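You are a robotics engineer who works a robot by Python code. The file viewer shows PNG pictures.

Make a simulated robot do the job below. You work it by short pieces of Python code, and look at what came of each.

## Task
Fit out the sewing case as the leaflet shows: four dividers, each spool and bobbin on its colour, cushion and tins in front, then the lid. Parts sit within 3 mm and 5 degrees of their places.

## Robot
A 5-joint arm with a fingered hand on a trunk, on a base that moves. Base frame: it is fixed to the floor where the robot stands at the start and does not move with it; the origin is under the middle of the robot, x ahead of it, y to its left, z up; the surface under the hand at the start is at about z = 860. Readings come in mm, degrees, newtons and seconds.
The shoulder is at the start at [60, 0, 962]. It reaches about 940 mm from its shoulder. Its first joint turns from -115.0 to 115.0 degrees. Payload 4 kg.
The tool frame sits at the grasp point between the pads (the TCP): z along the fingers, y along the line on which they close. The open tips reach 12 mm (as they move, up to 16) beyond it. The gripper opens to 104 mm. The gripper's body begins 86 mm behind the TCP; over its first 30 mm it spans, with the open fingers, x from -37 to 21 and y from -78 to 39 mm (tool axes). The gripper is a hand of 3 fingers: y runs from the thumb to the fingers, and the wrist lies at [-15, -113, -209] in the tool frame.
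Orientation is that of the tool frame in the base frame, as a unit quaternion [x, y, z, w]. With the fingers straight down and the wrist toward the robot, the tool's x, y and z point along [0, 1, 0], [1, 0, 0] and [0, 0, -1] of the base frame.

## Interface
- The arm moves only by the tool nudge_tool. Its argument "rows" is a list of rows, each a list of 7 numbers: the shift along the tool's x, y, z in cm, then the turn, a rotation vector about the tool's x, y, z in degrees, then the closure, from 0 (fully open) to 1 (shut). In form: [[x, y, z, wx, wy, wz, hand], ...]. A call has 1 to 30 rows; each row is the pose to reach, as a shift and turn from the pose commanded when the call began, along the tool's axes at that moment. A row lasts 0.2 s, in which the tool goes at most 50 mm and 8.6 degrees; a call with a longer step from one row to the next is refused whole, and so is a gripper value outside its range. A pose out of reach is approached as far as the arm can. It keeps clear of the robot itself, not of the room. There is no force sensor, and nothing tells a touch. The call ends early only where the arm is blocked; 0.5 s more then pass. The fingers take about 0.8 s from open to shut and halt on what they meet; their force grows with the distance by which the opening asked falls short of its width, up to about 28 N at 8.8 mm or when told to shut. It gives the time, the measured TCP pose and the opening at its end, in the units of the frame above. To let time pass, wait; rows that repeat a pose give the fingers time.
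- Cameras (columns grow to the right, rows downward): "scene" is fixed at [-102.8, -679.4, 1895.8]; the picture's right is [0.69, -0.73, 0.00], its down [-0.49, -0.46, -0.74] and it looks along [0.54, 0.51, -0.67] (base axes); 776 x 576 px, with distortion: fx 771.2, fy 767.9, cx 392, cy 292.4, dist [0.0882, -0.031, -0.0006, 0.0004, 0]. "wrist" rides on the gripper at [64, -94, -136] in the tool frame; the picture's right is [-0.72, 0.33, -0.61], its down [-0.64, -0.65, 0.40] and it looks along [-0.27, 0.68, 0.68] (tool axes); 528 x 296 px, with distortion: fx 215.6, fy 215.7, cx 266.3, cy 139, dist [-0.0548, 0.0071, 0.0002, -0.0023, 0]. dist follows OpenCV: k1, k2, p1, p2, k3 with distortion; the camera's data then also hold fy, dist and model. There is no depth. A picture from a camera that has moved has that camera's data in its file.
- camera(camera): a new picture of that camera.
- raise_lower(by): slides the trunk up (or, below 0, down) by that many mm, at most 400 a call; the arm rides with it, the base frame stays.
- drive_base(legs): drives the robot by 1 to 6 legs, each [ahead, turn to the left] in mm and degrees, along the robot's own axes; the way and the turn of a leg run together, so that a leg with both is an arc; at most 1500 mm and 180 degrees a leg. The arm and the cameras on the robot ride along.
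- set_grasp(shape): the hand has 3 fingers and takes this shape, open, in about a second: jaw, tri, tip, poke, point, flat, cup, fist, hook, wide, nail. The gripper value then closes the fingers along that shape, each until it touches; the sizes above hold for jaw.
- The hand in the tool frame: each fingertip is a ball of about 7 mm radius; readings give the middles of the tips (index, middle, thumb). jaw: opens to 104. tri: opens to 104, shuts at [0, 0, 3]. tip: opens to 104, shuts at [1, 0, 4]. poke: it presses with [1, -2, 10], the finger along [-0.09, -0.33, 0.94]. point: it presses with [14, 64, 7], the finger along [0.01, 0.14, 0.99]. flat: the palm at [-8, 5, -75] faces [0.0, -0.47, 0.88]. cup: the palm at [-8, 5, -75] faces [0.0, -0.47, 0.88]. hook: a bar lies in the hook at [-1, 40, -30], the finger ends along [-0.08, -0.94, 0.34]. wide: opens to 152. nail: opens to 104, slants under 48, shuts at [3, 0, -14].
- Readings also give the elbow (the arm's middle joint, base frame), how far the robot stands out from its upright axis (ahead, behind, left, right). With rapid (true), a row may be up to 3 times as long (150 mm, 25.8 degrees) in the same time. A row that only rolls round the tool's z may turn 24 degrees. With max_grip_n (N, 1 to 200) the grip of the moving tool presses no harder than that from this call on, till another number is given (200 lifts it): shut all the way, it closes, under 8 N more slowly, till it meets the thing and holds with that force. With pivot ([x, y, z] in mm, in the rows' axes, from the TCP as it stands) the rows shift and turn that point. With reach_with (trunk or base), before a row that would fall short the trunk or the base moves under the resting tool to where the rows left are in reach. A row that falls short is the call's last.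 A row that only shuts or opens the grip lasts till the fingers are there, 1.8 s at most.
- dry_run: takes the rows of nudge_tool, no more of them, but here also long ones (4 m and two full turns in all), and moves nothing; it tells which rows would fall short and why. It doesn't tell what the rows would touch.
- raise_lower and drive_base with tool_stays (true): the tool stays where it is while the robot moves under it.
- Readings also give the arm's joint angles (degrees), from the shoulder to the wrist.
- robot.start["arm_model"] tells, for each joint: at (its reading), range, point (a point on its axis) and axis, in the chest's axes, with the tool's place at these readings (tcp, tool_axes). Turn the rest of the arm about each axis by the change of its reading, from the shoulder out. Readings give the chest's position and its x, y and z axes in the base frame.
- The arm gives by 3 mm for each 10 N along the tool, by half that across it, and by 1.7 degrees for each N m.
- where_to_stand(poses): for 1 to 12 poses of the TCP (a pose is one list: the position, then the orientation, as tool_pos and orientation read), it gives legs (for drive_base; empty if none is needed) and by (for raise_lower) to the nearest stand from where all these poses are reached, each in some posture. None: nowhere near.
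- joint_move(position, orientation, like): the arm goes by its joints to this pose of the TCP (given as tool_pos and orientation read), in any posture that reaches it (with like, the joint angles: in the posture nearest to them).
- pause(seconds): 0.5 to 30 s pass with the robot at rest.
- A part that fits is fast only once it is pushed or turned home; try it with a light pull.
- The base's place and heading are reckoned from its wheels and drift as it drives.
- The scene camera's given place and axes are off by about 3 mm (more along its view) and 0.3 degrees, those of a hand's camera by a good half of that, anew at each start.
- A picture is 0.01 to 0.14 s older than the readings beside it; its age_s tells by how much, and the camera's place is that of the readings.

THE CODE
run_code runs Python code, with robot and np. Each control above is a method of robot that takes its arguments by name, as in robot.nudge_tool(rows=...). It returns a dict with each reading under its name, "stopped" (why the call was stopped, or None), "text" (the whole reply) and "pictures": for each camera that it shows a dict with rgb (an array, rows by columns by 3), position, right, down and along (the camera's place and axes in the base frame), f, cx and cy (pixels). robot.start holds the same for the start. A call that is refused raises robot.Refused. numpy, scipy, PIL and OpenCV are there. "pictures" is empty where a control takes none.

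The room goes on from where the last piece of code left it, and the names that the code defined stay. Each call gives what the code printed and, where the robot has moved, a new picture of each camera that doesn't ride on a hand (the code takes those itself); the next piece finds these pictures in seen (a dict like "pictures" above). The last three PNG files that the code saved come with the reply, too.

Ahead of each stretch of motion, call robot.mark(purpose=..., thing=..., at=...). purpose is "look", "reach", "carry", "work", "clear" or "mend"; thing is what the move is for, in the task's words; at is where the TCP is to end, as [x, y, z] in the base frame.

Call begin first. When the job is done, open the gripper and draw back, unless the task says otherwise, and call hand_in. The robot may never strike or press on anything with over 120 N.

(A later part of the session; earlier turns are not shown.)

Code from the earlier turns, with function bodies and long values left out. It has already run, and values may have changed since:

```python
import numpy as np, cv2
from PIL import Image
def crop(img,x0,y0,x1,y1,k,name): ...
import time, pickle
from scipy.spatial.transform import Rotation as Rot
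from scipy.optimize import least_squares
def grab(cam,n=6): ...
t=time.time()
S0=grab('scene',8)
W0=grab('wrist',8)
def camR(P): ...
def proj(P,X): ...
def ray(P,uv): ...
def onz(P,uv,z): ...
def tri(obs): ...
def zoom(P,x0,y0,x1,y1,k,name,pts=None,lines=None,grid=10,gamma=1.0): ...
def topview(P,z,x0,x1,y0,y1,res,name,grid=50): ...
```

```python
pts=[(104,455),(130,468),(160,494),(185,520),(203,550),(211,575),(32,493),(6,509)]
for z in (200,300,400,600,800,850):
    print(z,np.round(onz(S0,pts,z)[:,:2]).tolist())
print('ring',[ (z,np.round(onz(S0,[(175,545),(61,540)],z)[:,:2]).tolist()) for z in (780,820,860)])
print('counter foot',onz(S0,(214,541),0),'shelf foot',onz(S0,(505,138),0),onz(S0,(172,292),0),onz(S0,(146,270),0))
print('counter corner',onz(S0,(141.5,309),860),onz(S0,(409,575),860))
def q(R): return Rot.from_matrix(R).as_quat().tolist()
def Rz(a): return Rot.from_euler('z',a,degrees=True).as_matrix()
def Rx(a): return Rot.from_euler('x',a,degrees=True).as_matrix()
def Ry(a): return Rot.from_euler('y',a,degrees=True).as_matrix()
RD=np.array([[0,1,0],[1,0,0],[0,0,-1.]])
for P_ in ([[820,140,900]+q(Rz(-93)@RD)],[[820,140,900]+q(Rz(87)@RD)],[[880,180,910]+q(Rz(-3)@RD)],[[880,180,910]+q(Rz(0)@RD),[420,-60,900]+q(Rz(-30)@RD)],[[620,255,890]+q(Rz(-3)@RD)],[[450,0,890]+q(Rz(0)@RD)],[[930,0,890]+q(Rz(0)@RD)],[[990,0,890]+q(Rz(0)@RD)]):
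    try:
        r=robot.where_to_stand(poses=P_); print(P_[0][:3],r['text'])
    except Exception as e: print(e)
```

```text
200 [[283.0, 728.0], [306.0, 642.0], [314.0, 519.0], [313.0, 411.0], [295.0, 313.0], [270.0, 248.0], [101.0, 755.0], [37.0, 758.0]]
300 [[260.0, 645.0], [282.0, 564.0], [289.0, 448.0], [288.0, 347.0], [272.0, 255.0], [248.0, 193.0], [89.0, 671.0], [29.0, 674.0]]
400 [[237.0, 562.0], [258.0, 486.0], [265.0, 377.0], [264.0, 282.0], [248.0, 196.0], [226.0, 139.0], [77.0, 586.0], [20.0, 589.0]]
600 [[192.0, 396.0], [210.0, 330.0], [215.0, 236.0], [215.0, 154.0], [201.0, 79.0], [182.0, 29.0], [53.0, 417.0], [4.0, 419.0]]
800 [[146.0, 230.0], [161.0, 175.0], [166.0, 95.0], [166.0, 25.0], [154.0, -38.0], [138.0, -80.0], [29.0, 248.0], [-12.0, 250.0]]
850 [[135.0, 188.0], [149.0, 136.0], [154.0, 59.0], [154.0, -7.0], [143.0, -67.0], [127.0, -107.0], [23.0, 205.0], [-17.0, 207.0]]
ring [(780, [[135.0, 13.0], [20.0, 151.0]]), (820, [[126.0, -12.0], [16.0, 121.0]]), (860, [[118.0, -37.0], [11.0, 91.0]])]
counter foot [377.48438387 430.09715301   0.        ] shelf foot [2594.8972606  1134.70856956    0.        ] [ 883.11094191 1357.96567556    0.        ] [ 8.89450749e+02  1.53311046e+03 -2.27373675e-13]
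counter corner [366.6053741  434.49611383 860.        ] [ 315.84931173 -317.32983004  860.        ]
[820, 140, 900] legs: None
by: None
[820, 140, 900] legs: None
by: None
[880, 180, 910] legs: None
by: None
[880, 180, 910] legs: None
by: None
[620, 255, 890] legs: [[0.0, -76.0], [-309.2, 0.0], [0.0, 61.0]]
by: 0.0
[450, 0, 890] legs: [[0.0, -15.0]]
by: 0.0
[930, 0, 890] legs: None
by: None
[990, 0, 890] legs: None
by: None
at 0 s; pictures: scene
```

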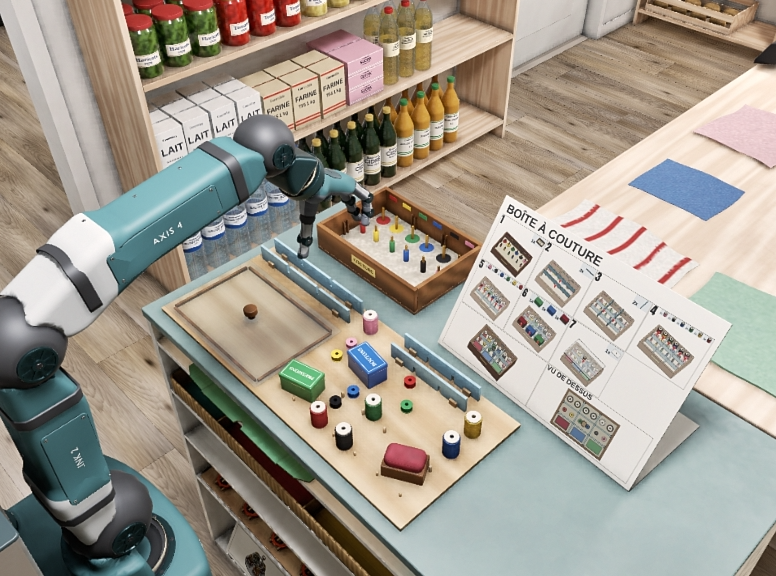

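```python
def legs_end(legs,p=(0,0,0)):
    x,y,h=p
    for a,t in legs:
        if abs(t)<1e-6: x+=a*np.cos(np.radians(h)); y+=a*np.sin(np.radians(h))
        else:
            r=a/np.radians(t); x+=r*(np.sin(np.radians(h+t))-np.sin(np.radians(h))); y-=r*(np.cos(np.radians(h+t))-np.cos(np.radians(h)))
        h+=t
    return np.array([x,y,h])
def wts(p,R):
    r=robot.where_to_stand(poses=[list(map(float,p))+q(R)])
    return (None if r['legs'] is None else (np.round(legs_end(r['legs'])).tolist(),r['by']))
for x in (820,840,860,870,880,890,900,920):
    print(x,wts([x,15,890],RD))
for yaw in (-20,-40,-60,-90):
    for p in ([820,140,900],[600,300,900],[500,400,900]):
        print(yaw,p,wts(p,Rz(yaw)@RD))
r=robot.dry_run(rows=[[0,30,28,0,0,0,0],[0,33,28,0,0,0,0],[0,36,28,0,0,0,0],[0,38,28,0,0,0,0]]); print(r['text'])
r=robot.dry_run(rows=[[0,0,0,0,0,3,0]]); print(r['text'])
r=robot.dry_run(rows=[[0,0,0,0,0,1,0]]); print(r['text'])
r=robot.dry_run(rows=[[0,0,0,0,0,10,0]]); print(r['text'])
```

```text
820 ([0, 0, 0], 100.0)
840 None
860 None
870 None
880 None
890 None
900 None
920 None
-20 [820, 140, 900] None
-20 [600, 300, 900] ([-75.0, 525.0, -15.0], 0.0)
-20 [500, 400, 900] ([75.0, 525.0, 0.0], 0.0)
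-40 [820, 140, 900] None
-40 [600, 300, 900] ([75.0, 675.0, 0.0], 0.0)
-40 [500, 400, 900] None
-60 [820, 140, 900] None
-60 [600, 300, 900] None
-60 [500, 400, 900] None
-90 [820, 140, 900] ([750.0, 750.0, 0.0], 0.0)
-90 [600, 300, 900] ([525.0, 750.0, 0.0], 0.0)
-90 [500, 400, 900] None
would fall short: row 3, 4 (row 3: the arm is stretched; short by 11.0 mm and 0.0 degrees; no clear posture reaches the last pose from here; it does with the base 100.0 mm ahead and 0.0 to the left; it does with the tool turned by [0.0, -30.0, 0.0] degrees about the base axes; with reach_with the robot looks for a place from which the rows are in reach)
fingertips at the last pose, as now bent (base frame): [[946.0, 21.0, 894.0], [947.0, 4.0, 893.0], [829.0, 15.0, 895.0]]
every row is in reach
fingertips at the last pose, as now bent (base frame): [[566.0, 18.0, 1174.0], [566.0, 1.0, 1173.0], [449.0, 18.0, 1175.0]]
every row is in reach
fingertips at the last pose, as now bent (base frame): [[566.0, 20.0, 1174.0], [567.0, 3.0, 1173.0], [449.0, 16.0, 1175.0]]
would fall short: row 1 (row 1: the arm can't take that pose from this posture; short by 2.0 mm and 8.0 degrees; no clear posture reaches the last pose from here; with reach_with the robot looks for a place from which the rows are in reach)
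fingertips at the last pose, as now bent (base frame): [[566.0, 11.0, 1174.0], [564.0, -6.0, 1173.0], [450.0, 25.0, 1175.0]]
at 0 s; pictures: scene
```

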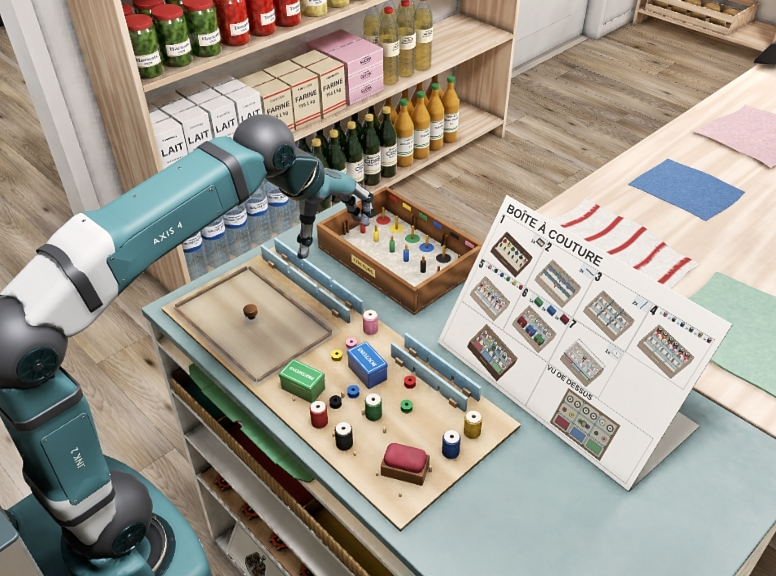

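```python
W0=grab('wrist',24)
zoom(W0,0,30,180,190,7,'a.png')
zoom(W0,75,150,295,296,6,'b.png')
zoom(S0,155,240,345,400,6,'c.png')
import os,shutil; print(os.cpu_count(), shutil.which('gcc'))
```

```text
2 None
at 0 s; pictures: a.png, b.png, c.png
```

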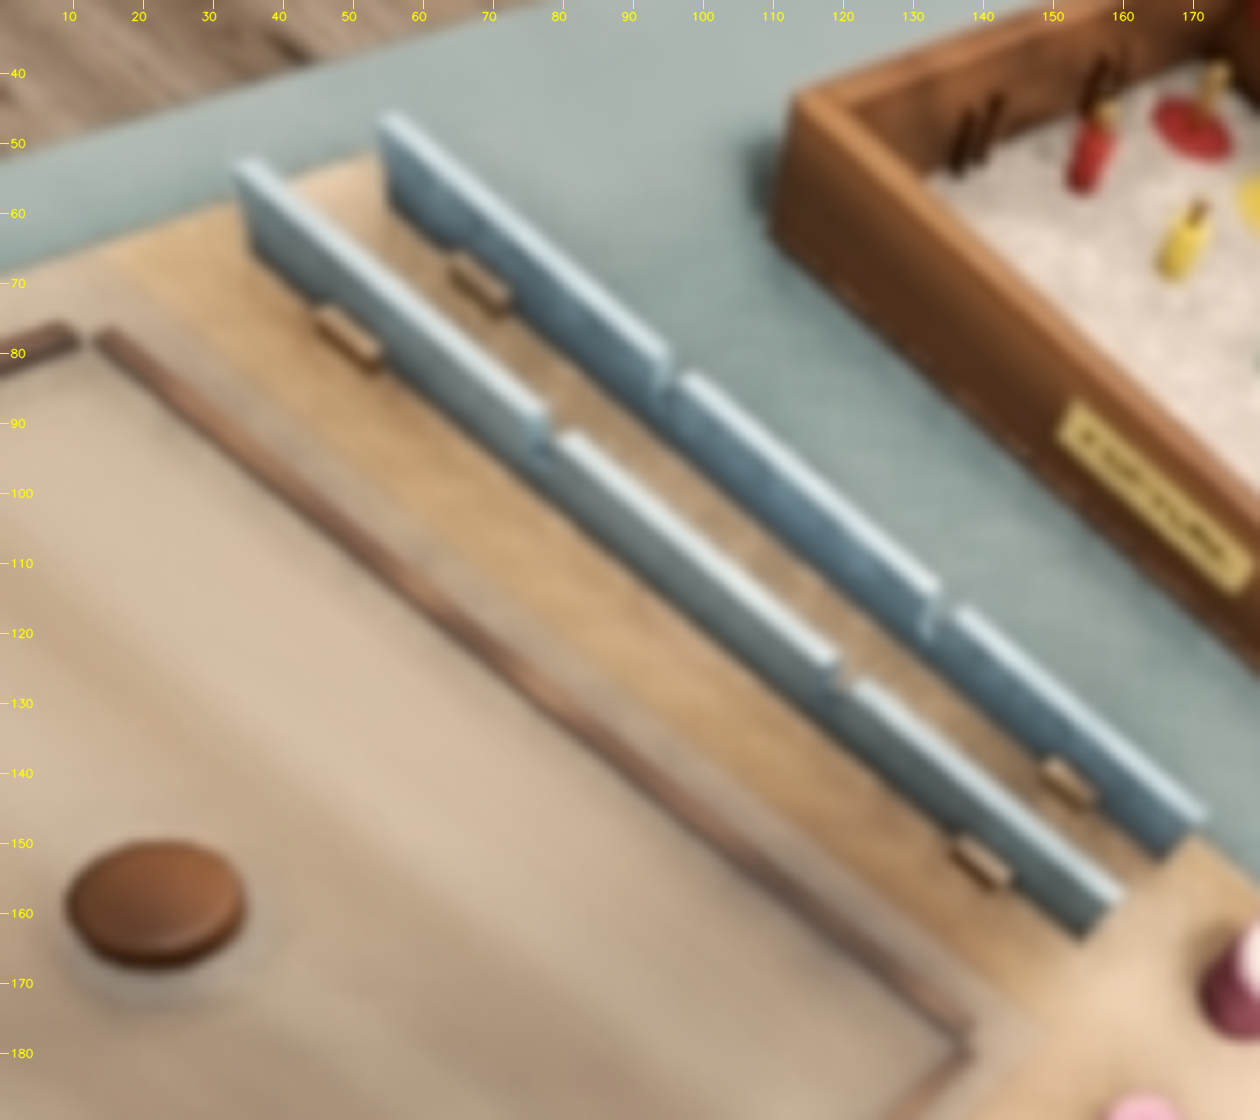

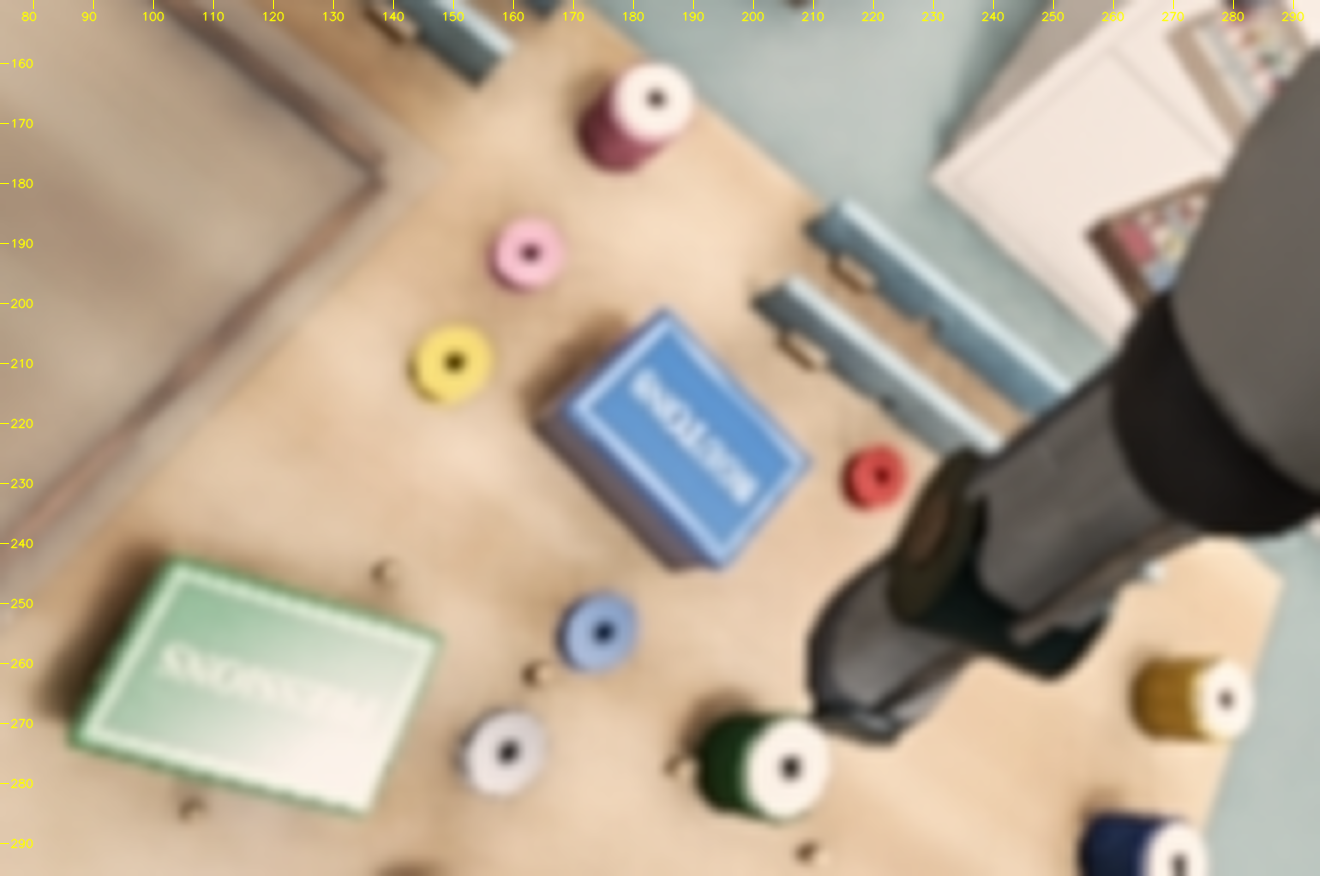

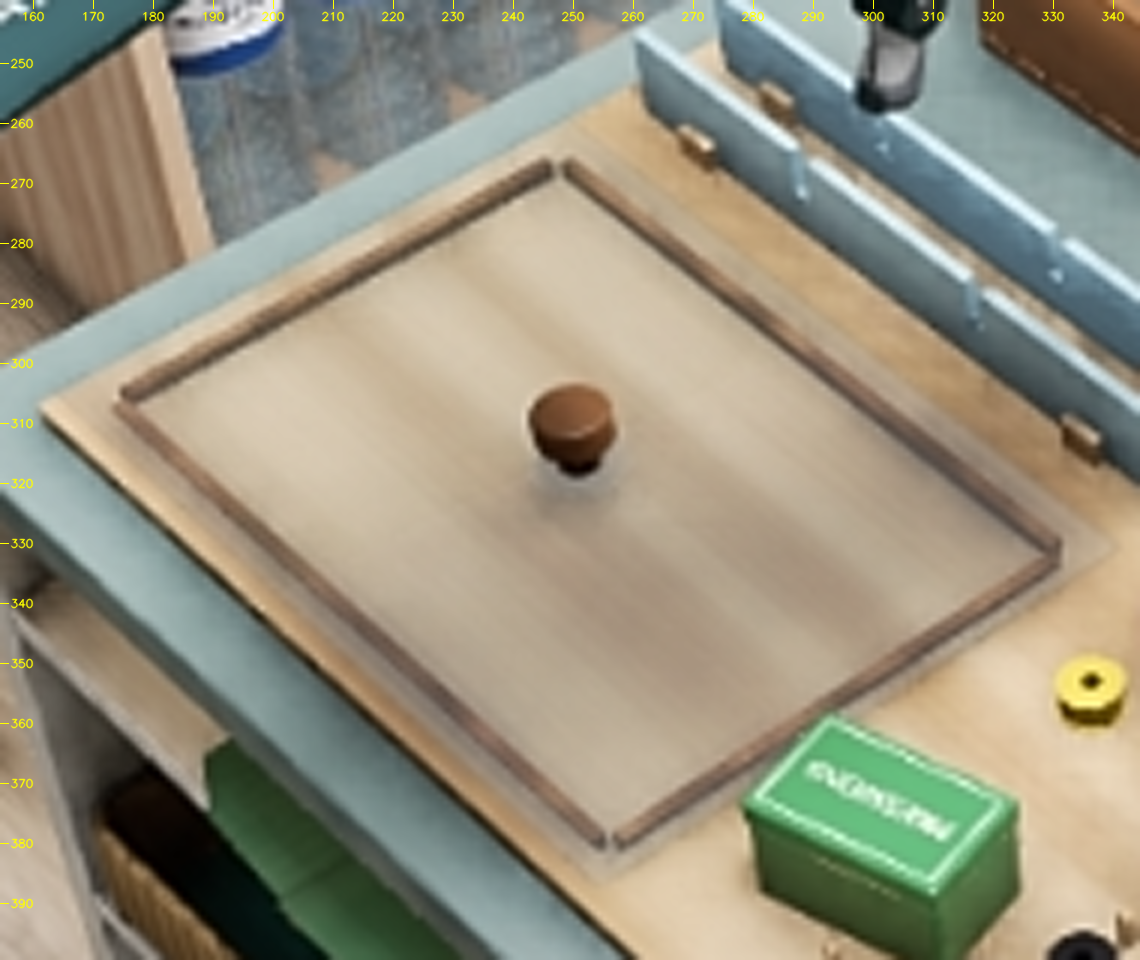

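```python
def camadj(P,d):
    # d: 3 translation (base), 3 rotvec deg (base)
    Q=dict(P); R=Rot.from_rotvec(np.radians(d[3:6])).as_matrix(); C=camR(P)@R.T
    Q['position']=np.asarray(P['position'])+d[:3]; Q['right'],Q['down'],Q['along']=C; return Q
def loc(p,o,l,z0=0):
    return np.array([p[o+'x'],p[o+'y'],z0])+Rz(p[o+'a'])@np.array(l,float)
pr=dict(zt=(860,8),zb=(864,8),cx=(820,50),cy=(185,50),ca=(-3,5),L=(296,20),D=(206,20),H=(65,20),tf=(6,3),px=(62,20),bx=(0,20),y1=(20,10),y2=(68,10),y3=(108,10),
 L1x=(620,50),L1y=(255,50),L1a=(-3,5),L2x=(655,50),L2y=(255,50),L2a=(-3,5),S1x=(605,50),S1y=(-90,50),S1a=(-3,5),S2x=(640,50),S2y=(-90,50),S2a=(-3,5),Ll=(278,20),Ls=(188,20),hd=(35,10),hs=(45,10),hb=(12,5),ht=(45,10),
 TBx=(545,50),TBy=(0,50),TBa=(-10,10),TGx=(440,50),TGy=(60,50),TGa=(12,10),tl=(66,10),tw=(42,10))
for i in range(6): pr['s%d'%i]=(0,[3,3,4,.3,.3,.3][i]); pr['w%d'%i]=(0,[1.8,1.8,1.8,.2,.2,.2][i])
holes={'spP':((369.8,313.8),(183.9,165.9),'hs'),'spG':((372.7,398.8),(206.3,277.3),'hs'),'spY':((473.3,416.0),(278.9,265.9),'hs'),'spB':((451.3,436.0),(271,293.6),'hs'),'spR':((317.6,405.9),None,'hs'),'spK':((343,427.7),None,'hs'),
'boP':((351,341),(162.9,191.6),'hb'),'boY':((336.3,353),(150.3,209.7),'hb'),'boB':((352.7,389),(175.1,254.8),'hb'),'boK':((335,399.3),(159.2,274.8),'hb'),'boR':((409.4,379.3),(221.3,228.5),'hb'),'boG':((406.1,403.7),None,'hb')}
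obs=[]
for n,(a,b,h) in holes.items():
    X=onz(S0,a,905 if h=='hs' else 875); pr[n+'x']=(X[0],50); pr[n+'y']=(X[1],50)
    obs.append((n,(lambda p,n=n,h=h:np.array([p[n+'x'],p[n+'y'],p['zb']+p[h]])),a,b,.25))
def add(n,f,a,b,s=.6): obs.append((n,f,a,b,s))
C=lambda p,l:loc(p,'c',l,p['zt'])
add('FLt',lambda p:C(p,(-p['D']/2,p['L']/2,p['H'])),(316.3,224.2),(112.6,42.8))
add('BLt',lambda p:C(p,(p['D']/2,p['L']/2,p['H'])),(385.7,186.3),(177.5,20))
add('FRt',lambda p:C(p,(-p['D']/2,-p['L']/2,p['H'])),(415,290.8),(218.8,140.6))
add('BRt',lambda p:C(p,(p['D']/2,-p['L']/2,p['H'])),None,(254.8,97.5))
add('FRb',lambda p:C(p,(-p['D']/2,-p['L']/2,0)),(414,314.5),(208,150.7))
add('FLb',lambda p:C(p,(-p['D']/2,p['L']/2,0)),(318,246.8),(109.3,63.3))
for n,k,sg,a,b in [('R','y3',1,(383,219.8),(169.9,48)),('Y','y2',1,(396.2,228),(182,59.3)),('G','y1',1,(412,238),(195.7,72.7)),('B','y1',-1,(426.2,247),(207.2,83.7)),('K','y2',-1,(443,257.8),(220.3,96.2)),('P','y3',-1,None,(231,106.8))]:
    add('disc'+n,lambda p,k=k,sg=sg:C(p,(p['px'],sg*p[k],p['tf'])),a,b,.3)
for n,k,sg,a,b in [('R','y3',1,(362.5,231.3),(153.9,55.8)),('Y','y2',1,(375.8,239.8),(167.1,67.8)),('G','y1',1,(391.8,250.3),(182,82)),('B','y1',-1,(405.8,259.5),(194.5,94)),('K','y2',-1,(422.7,270.5),(208.7,107.2))]:
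    add('post'+n,lambda p,k=k,sg=sg:C(p,(p['bx'],sg*p[k],p['tf'])),a,b,.6)
Dv=lambda p,o,l:loc(p,o,l,p['zb'])
add('L1l',lambda p:Dv(p,'L1',(0,p['Ll']/2,p['hd'])),(261,244.4),(34.3,52.6))
add('L1r',lambda p:Dv(p,'L1',(0,-p['Ll']/2,p['hd'])),(348.5,309.8),(159.4,158))
add('L1rb',lambda p:Dv(p,'L1',(-2.5,-p['Ll']/2,0)),(347.8,323),(154,164.3))
add('L1lb',lambda p:Dv(p,'L1',(-2.5,p['Ll']/2,0)),(262,257.5),(35.5,65.3))
add('L2l',lambda p:Dv(p,'L2',(0,p['Ll']/2,p['hd'])),(274.2,237.6),(55,46))
add('L2r',lambda p:Dv(p,'L2',(0,-p['Ll']/2,p['hd'])),(361.9,301),(171.3,146.6))
add('L2rb',lambda p:Dv(p,'L2',(-2.5,-p['Ll']/2,0)),None,(165.7,153))
add('S1l',lambda p:Dv(p,'S1',(0,p['Ls']/2,p['hd'])),(391.3,342.4),(205.7,196.2))
add('S1r',lambda p:Dv(p,'S1',(0,-p['Ls']/2,p['hd'])),(466.6,398.1),(267.7,245.3))
add('S1rb',lambda p:Dv(p,'S1',(-2.5,-p['Ls']/2,0)),(464.3,411.6),None)
add('S1lb',lambda p:Dv(p,'S1',(-2.5,p['Ls']/2,0)),(390.6,356),(199.5,200))
add('S2l',lambda p:Dv(p,'S2',(0,p['Ls']/2,p['hd'])),(404.9,332.5),(215.3,183.2))
add('S2r',lambda p:Dv(p,'S2',(0,-p['Ls']/2,p['hd'])),(479.9,386.8),None)
for o,cs in [('TB',[((348.3,350.6),(169.8,217.3)),((365.2,341.8),(185.2,202.6)),((385.6,362.8),(208.7,226.5)),((368.3,372.3),(194.3,242.9))]),('TG',[((279.8,373),(88,273)),((293.6,359.2),(104,243.8)),((322.8,373.3),(146.6,256.2)),((309.8,388.3),(135.3,284))])]:
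    for (a,b),(sx,sy) in zip(cs,[(-1,1),(1,1),(1,-1),(-1,-1)]):
        add(o,lambda p,o=o,sx=sx,sy=sy:Dv(p,o,(sx*p['tw']/2,sy*p['tl']/2,p['ht'])),a,b,.5)
add('TBb',lambda p:Dv(p,'TB',(-p['tw']/2-2,-p['tl']/2-2,0)),(368.5,388.5),(187,245),.8)
add('thumb',lambda p:np.array([448.3,15,1174.5]),(302.6,254.3),None,1.0)
names=list(pr); x0=np.array([pr[n][0] for n in names],float); sg=np.array([pr[n][1] for n in names],float)
def res(x,show=False):
    p=dict(zip(names,x)); A=camadj(S0,np.array([p['s%d'%i] for i in range(6)])); B=camadj(W0,np.array([p['w%d'%i] for i in range(6)]))
    r=[(x-x0)/sg,[(p['zb']-p['zt']-4)/2]]
    for n,f,a,b,s in obs:
        X=f(p); ea=proj(A,X)-a if a else np.zeros(2); eb=proj(B,X)-b if b else np.zeros(2)
        r+= [ea/s,eb/s]
        if show: print(n,np.round(ea,1),np.round(eb,1))
    return np.concatenate(r)
o=least_squares(res,x0,loss='soft_l1',x_scale=sg); res(o.x,True)
sd=np.sqrt(np.diag(np.linalg.inv(o.jac.T@o.jac)))
p0=dict(zip(names,o.x)); print(', '.join('%s %.2f(%.1f)'%(n,v,s) for n,v,s in zip(names,o.x,sd)))
```

```text
spP [-0.1  0.1] [ 0.1 -0.1]
spG [ 0.1 -0.1] [-0.1  0.1]
spY [-0.  0.] [ 0.1 -0. ]
spB [ 0.1 -0. ] [-0.1  0. ]
spR [-0. -0.] [0. 0.]
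spK [-0. -0.] [0. 0.]
boP [-0.1  0. ] [ 0.1 -0.1]
boY [ 0.  -0.1] [-0.  0.]
boB [0. 0.] [-0. -0.]
boK [-0.   0.1] [ 0.  -0.1]
boR [ 0.  -0.1] [-0.   0.1]
boG [-0. -0.] [0. 0.]
FLt [ 0.  -0.2] [0.  0.5]
BLt [ 0.1 -0.1] [-0.1  0.1]
FRt [-0.6  0.1] [ 0.8 -0. ]
BRt [0. 0.] [0.4 0.4]
FRb [-0.1 -0.3] [-0.  -0.1]
FLb [0.3 0. ] [-0.3 -0.3]
discR [-0.1 -0.1] [0.1 0. ]
discY [-0.1  0. ] [-0.   0.2]
discG [0.  0.1] [-0. -0.]
discB [-0.  0.] [0. 0.]
discK [ 0.1 -0.1] [-0.1  0. ]
discP [0. 0.] [ 0.  -0.2]
postR [ 0.2 -0.1] [-0.1 -0.1]
postY [0.1 0.1] [-0.2  0.2]
postG [-0.  0.] [-0.1 -0. ]
postB [0.1 0.1] [-0.1 -0.2]
postK [0.1 0.2] [-0.1 -0.2]
L1l [0.2 0.2] [ 0.1 -0.2]
L1r [-0.2  0. ] [-0.1 -0.2]
L1rb [ 0.2 -0. ] [0.1 0.1]
L1lb [ 0.1 -0. ] [-0.3  0.1]
L2l [0.3 0. ] [-0.2 -0.1]
L2r [0.  0.2] [ 0.  -0.2]
L2rb [0. 0.] [0.  0.1]
S1l [ 0.2 -0. ] [ 0.4 -0. ]
S1r [-0.2  0. ] [ 0.5 -0.2]
S1rb [-0.1 -0. ] [0. 0.]
S1lb [-0.1 -0.3] [-0.5  0.5]
S2l [0.2 0.2] [-0.4 -0.2]
S2r [0.1 0.1] [0. 0.]
TB [-0.4  0.2] [-0.1  0. ]
TB [0.3 0.1] [ 0.  -0.6]
TB [0.4 0.4] [-0.5 -0.5]
TB [-0.2  0.3] [ 0.3 -0.4]
TG [-0.1  0. ] [ 0.2 -0.2]
TG [-0.8 -0. ] [0.2 0.3]
TG [-0.1 -0.3] [0.4 0.5]
TG [ 0.2 -0.9] [-0.3 -0. ]
TBb [-0.2  0.8] [-0.4  0.5]
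thumb [ 0.5 -0.6] [0. 0.]
zt 861.49(2.9), zb 867.96(2.7), cx 816.30(3.4), cy 161.37(2.5), ca -3.15(0.2), L 287.95(1.7), D 198.61(1.7), H 61.00(1.3), tf 6.53(1.2), px 59.92(1.0), bx -0.19(1.1), y1 21.20(0.4), y2 70.42(0.5), y3 112.37(0.7), L1x 611.06(2.6), L1y 228.60(2.5), L1a -3.22(0.3), L2x 645.06(2.8), L2y 226.59(2.6), L2a -3.12(0.3), S1x 592.12(2.6), S1y -112.61(1.8), S1a -2.96(0.4), S2x 626.81(2.8), S2y -113.82(1.9), S2a -2.92(0.5), Ll 269.93(1.5), Ls 179.15(1.1), hd 32.95(0.9), hs 43.26(1.1), hb 11.29(1.0), ht 40.14(1.2), TBx 536.55(2.4), TBy -20.60(1.8), TBa -11.39(0.6), TGx 433.93(2.1), TGy 35.02(1.8), TGa 12.18(0.5), tl 62.93(0.6), tw 37.27(0.5), s0 0.31(2.6), w0 2.17(2.1), s1 -0.89(2.8), w1 0.59(1.7), s2 -0.52(3.2), w2 0.70(1.6), s3 -0.21(0.1), w3 0.06(0.1), s4 0.36(0.2), w4 -0.17(0.2), s5 -0.26(0.2), w5 0.08(0.2), spPx 615.50(2.5), spPy 49.20(2.0), spGx 474.48(2.2), spGy -95.53(1.7), spYx 558.93(2.5), spYy -238.43(1.7), spBx 504.46(2.4), spBy -238.11(1.7), spRx 402.44(2.1), spRy -40.23(1.9), spKx 399.72(2.1), spKy -102.26(1.8), boPx 563.74(2.5), boPy 47.88(1.9), boYx 524.92(2.3), boYy 45.76(1.9), boBx 485.11(2.3), boBy -36.32(1.8), boKx 448.47(2.2), boKy -30.61(1.8), boRx 568.21(2.5), boRy -92.54(1.8), boGx 523.71(2.5), boGy -125.14(1.7)
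at 0 s; pictures: none, as the robot has not moved
```

```python
SA=camadj(S0,np.array([p0['s%d'%i] for i in range(6)]))
print('foot',onz(SA,(214,541),0),'top',onz(SA,(141.5,309),861.5),onz(SA,(409,575),861.5),'shelf',onz(SA,(172,292),0),onz(SA,(505,138),0),'leaflet',onz(SA,(437.5,342.5),862),onz(SA,(628,491),862))
AM=robot.start['arm_model']
AX=np.array([0,0.6018,0.7986]); AX/=np.linalg.norm(AX)
WR=np.array([-15.0,-113.4,-209.2])
def rotv(ax,deg): return Rot.from_rotvec(np.radians(deg)*np.asarray(ax,float)/np.linalg.norm(ax)).as_matrix()
def FK(qs):
    p=np.array(AM['tcp'],float); R=np.array(AM['tool_axes'],float).T
    for j in (6,5,3,1,0):
        M=rotv(AM['axis'][j],qs[j]-AM['at'][j]); c=np.array(AM['point'][j]); p=c+M@(p-c); R=M@R
    return p,R
def Gof(pitch,roll): return Ry(-pitch)@RD@rotv(AX,roll)   # pitch>0: fingers point outward
def pose_from(p,G,sh):
    e=(G@WR)[1]; d=np.asarray(p[:2])-np.asarray(sh[:2]); rho=np.hypot(*d)
    psi=np.degrees(np.arctan2(d[1],d[0])+np.arcsin(e/rho))
    return Rz(psi)@G,psi
def decomp(R):
    a=R@AX; psi=np.degrees(np.arctan2(a[1],a[0])); G=Rz(-psi)@R
    pitch=np.degrees(np.arctan2(np.hypot(a[0],a[1]),-a[2])-np.arctan2(AX[1],AX[2]))
    M=(Ry(-pitch)@RD).T@G; roll=np.degrees(Rot.from_matrix(M).as_rotvec()@AX)
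    return psi,pitch,roll
LU=np.hypot(47.7-60,341.2); LF=np.hypot(394.5-47.7,424.5-341.3); aU=np.degrees(np.arctan2(47.7-60,341.2)); aF=np.degrees(np.arctan2(394.5-47.7,424.5-341.3))
def IK(p,R,sh):
    w=np.asarray(p)+R@WR-np.asarray(sh); r=np.hypot(w[0],w[1]); d=np.hypot(r,w[2])
    if d>LU+LF: return None
    A=np.degrees(np.arccos((LU**2+d*d-LF**2)/(2*LU*d))); B=np.degrees(np.arccos((LF**2+d*d-LU**2)/(2*LF*d))); t=np.degrees(np.arctan2(r,w[2]))
    q2=t-A-aU+AM['at'][1]; q4=(A+B)-(aF-aU)+AM['at'][3]
    psi,pitch,roll=decomp(R); q6=143.0-pitch-q2-q4
    return np.round([psi,q2,q4,q6,roll,d],1)
print(IK([507.9,14.7,1177.2],RD,[60,0,962]))
for h in (15,30,45,60,90,-30,-45,-60,-90):
    sh=np.array([60*np.cos(np.radians(h)),60*np.sin(np.radians(h))])
    Ps=[]
    for az in (h-100,h-45,h,h+45,h+100):
        p=np.r_[sh+400*np.array([np.cos(np.radians(az)),np.sin(np.radians(az))]),1150]
        R,_=pose_from(p,RD,sh); Ps.append(p.tolist()+q(R))
    r=robot.where_to_stand(poses=Ps); print(h,r['legs'],r['by'])
```

```text
foot [3.69170877e+02 4.15593722e+02 2.27373675e-13] top [361.50437906 417.98172408 861.5       ] [ 308.98653821 -326.01961958  861.5       ] shelf [ 873.64020191 1330.45465117    0.        ] [2557.96356986 1091.88057863    0.        ] leaflet [682.10026472 -60.09473344 862.        ] [ 640.47633063 -478.84039367  862.        ]
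[  0.   -8.3  90.9  60.5   0.  540.4]
15 [[0.0, 15.0]] 0.0
30 [[0.0, 30.0]] 0.0
45 None None
60 [[0.0, 60.0]] 0.0
90 None None
-30 [[0.0, -30.0]] 0.0
-45 None None
-60 [[0.0, -60.0]] 0.0
-90 None None
at 0 s; pictures: scene
```

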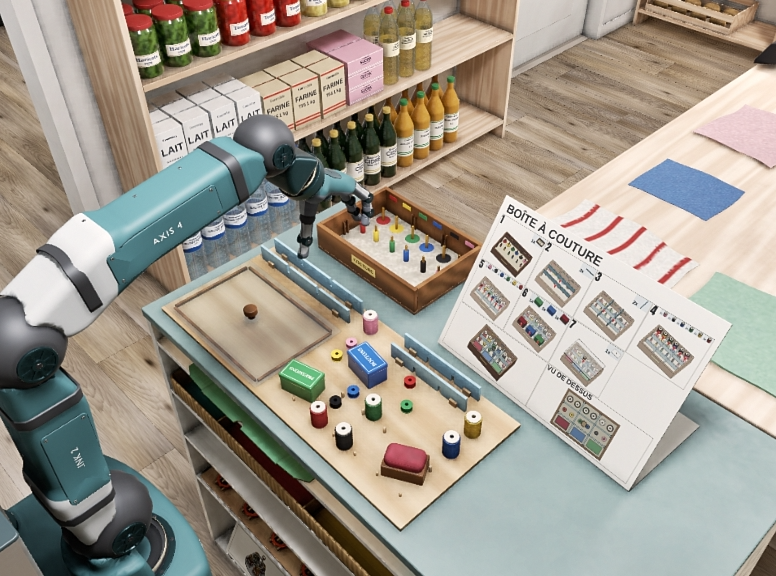

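```python
def planeres(p,R,sh):
    w=np.asarray(p)+R@WR; a=R@AX
    return (np.degrees(np.arctan2(w[1]-sh[1],w[0]-sh[0])-np.arctan2(a[1],a[0]))+180)%360-180
def Cw(p,l): return loc(p,'c',l,p['zt'])
for sx in (95,105):
  for o,slot in (('L2',30),('L1',-30)):
    pk=loc(p0,o,(0,0,26.5),p0['zb']); pl=Cw(p0,(slot,0,33))
    f=lambda v:[planeres(pk,Rz(-3.15)@RD@Ry(v[0]),(sx,v[1])),planeres(pl,Rz(-3.15)@RD@Ry(v[0]),(sx,v[1]))]
    v=least_squares(f,[0,400]).x; R=Rz(-3.15)@RD@Ry(v[0])
    print(sx,o,v.round(1),IK(pk,R,(sx,v[1],1092)),IK(pl,R,(sx,v[1],1092)),IK(pl+[0,0,70],R,(sx,v[1],1092)),np.round(decomp(R),1))
print(legs_end([[-94,90],[400,0],[165,-90]]))
```

```text
95 L2 [-11.8 406.7] [-18.4  32.5 109.4  -0.5 -19.2 462.1] [-18.4  67.4  42.4  31.5 -19.2 674.1] [-18.4  63.1  39.3  39.  -19.2 678.7] [-18.4   1.6 -19.2]
95 L1 [-13.6 420.9] [-20.5  29.1 115.8  -4.  -21.9 432.2] [-20.5  54.7  67.2  18.9 -21.9 619.4] [-20.5  49.2  65.4  26.2 -21.9 624.4] [-20.5   2.1 -21.9]
105 L2 [-11.8 403.4] [-18.4  31.2 111.7  -1.5 -19.2 451.5] [-18.4  64.3  48.5  28.6 -19.2 663.5] [-18.4  59.6  45.9  35.9 -19.2 668.3] [-18.4   1.6 -19.2]
105 L1 [-13.6 417.2] [-20.5  27.9 118.   -5.1 -21.9 421.6] [-20.5  52.8  70.9  17.2 -21.9 608.7] [-20.5  47.2  69.2  24.5 -21.9 613.8] [-20.5   2.1 -21.9]
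[ 45.20000384 445.20000384   0.        ]
at 0 s; pictures: none, as the robot has not moved
```

```python
VIEWS=[]
LAST={'r':robot.start}
def keep(r):
    LAST['r']=r
    print('t',r.get('clock'),'stopped',r.get('stopped'),'tcp',r.get('tool_pos'),'q',r.get('joint angles'),'w',r.get('width'),'base',r.get('robot x, y, heading'),'chest',r.get('chest position'))
    return r
VIEWS.append(dict(P=S0,cam='scene',stand=0,tag='start',r=robot.start)); VIEWS.append(dict(P=W0,cam='wrist',stand=0,tag='start',r=robot.start))
robot.mark(purpose='reach',thing='long divider',at=[645,227,895])
r=keep(robot.raise_lower(by=110,tool_stays=True))
r=keep(robot.drive_base(legs=[[-94,90],[371,0],[157,-90]]))
print(r['text'])
W1=grab('wrist',12); S1=grab('scene',3)
zoom(W1,0,0,528,296,2,'a.png',grid=50)
print({k:v for k,v in W1.items() if k in('position','right','down','along')})
```

```text
t 2.2 stopped None tcp [507.9, 15.2, 1176.5] q [0.0, -9.9, 0.0, 109.8, 0.0, 43.0, 0.0] w 103.4 base [-0.9, 1.4, -0.3] chest [0.4, -0.0, 1070.3]
t 12.2 stopped None tcp [552.0, 424.6, 1177.0] q [0.0, -9.9, 0.0, 109.7, 0.0, 43.1, 0.0] w 103.4 base [42.1, 410.3, 0.1] chest [44.4, 409.3, 1069.8]
clock: 12.2
tool_pos: [552.0, 424.6, 1177.0]
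orientation: [0.707, 0.707, 0.0, 0.0]
width: 103.4
shape: jaw
fingertips: [[6.1, 57.6, 2.4], [-10.9, 59.4, 5.0], [0.2, -59.2, 2.7]]
joint angles: [0.0, -9.9, 0.0, 109.7, 0.0, 43.1, 0.0]
elbow: [83.7, 408.3, 1409.1]
trunk travel left (down, up): [-583.0, 407.0]
robot x, y, heading: [42.1, 410.3, 0.1]
stands out: [584.0, 286.0, 326.0, 326.0]
chest position: [44.4, 409.3, 1069.8]
chest axes: [[1.0, 0.0005, 0.0002], [-0.0005, 1.0, -0.0002], [-0.0002, 0.0002, 1.0]]
{'position': array([ 458.4,  487.1, 1314.2]), 'right': array([ 0.3276, -0.7193,  0.6126]), 'down': array([-0.6521, -0.6415, -0.4042]), 'along': array([ 0.6838, -0.267 , -0.6791])}
at 12 s; pictures: scene, a.png
```

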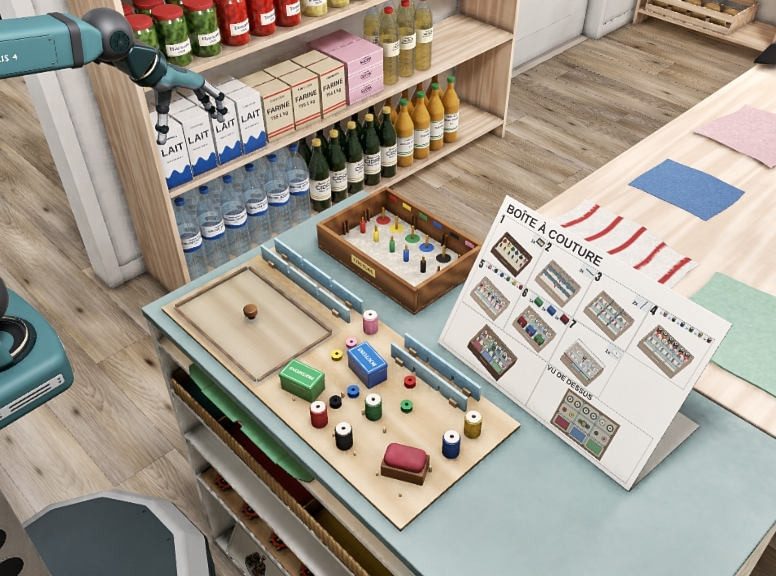

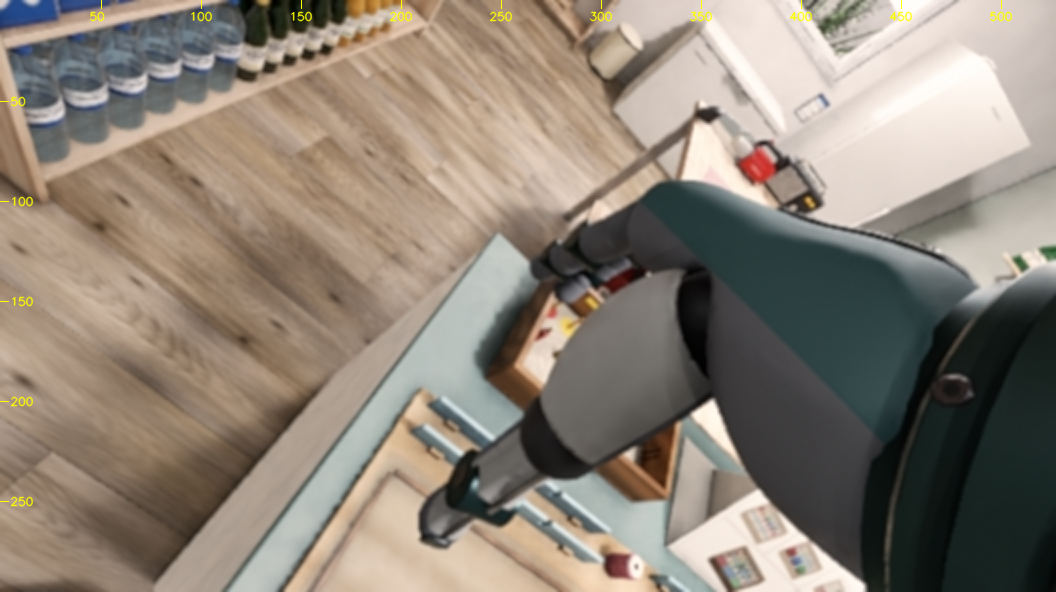

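```python
VIEWS.append(dict(P=S1,cam='scene',stand=1,tag='s1',r=LAST['r'])); VIEWS.append(dict(P=W1,cam='wrist',stand=1,tag='s1',r=LAST['r']))
zoom(S1,0,440,260,576,4,'a.png',grid=20,gamma=.7)
zoom(S1,312,182,420,262,11,'b.png',gamma=.7)
zoom(S1,100,40,250,160,7,'c.png',gamma=.8)
pts=[(22,527),(50,505),(107,490),(160,505),(208,538),(216,575)]
for z in (150,200,250,300,350): print(z,np.round(onz(SA,pts,z)[:,:2]-[44,410]).tolist())
```

```text
150 [[-5.0, 300.0], [71.0, 307.0], [191.0, 240.0], [257.0, 102.0], [283.0, -64.0], [238.0, -156.0]]
200 [[-9.0, 260.0], [65.0, 267.0], [181.0, 202.0], [245.0, 68.0], [271.0, -93.0], [227.0, -183.0]]
250 [[-13.0, 220.0], [59.0, 227.0], [171.0, 164.0], [234.0, 33.0], [258.0, -123.0], [216.0, -209.0]]
300 [[-17.0, 180.0], [53.0, 187.0], [162.0, 126.0], [222.0, -1.0], [246.0, -152.0], [205.0, -236.0]]
350 [[-21.0, 140.0], [46.0, 147.0], [152.0, 88.0], [210.0, -35.0], [234.0, -181.0], [194.0, -263.0]]
at 12 s; pictures: a.png, b.png, c.png
```

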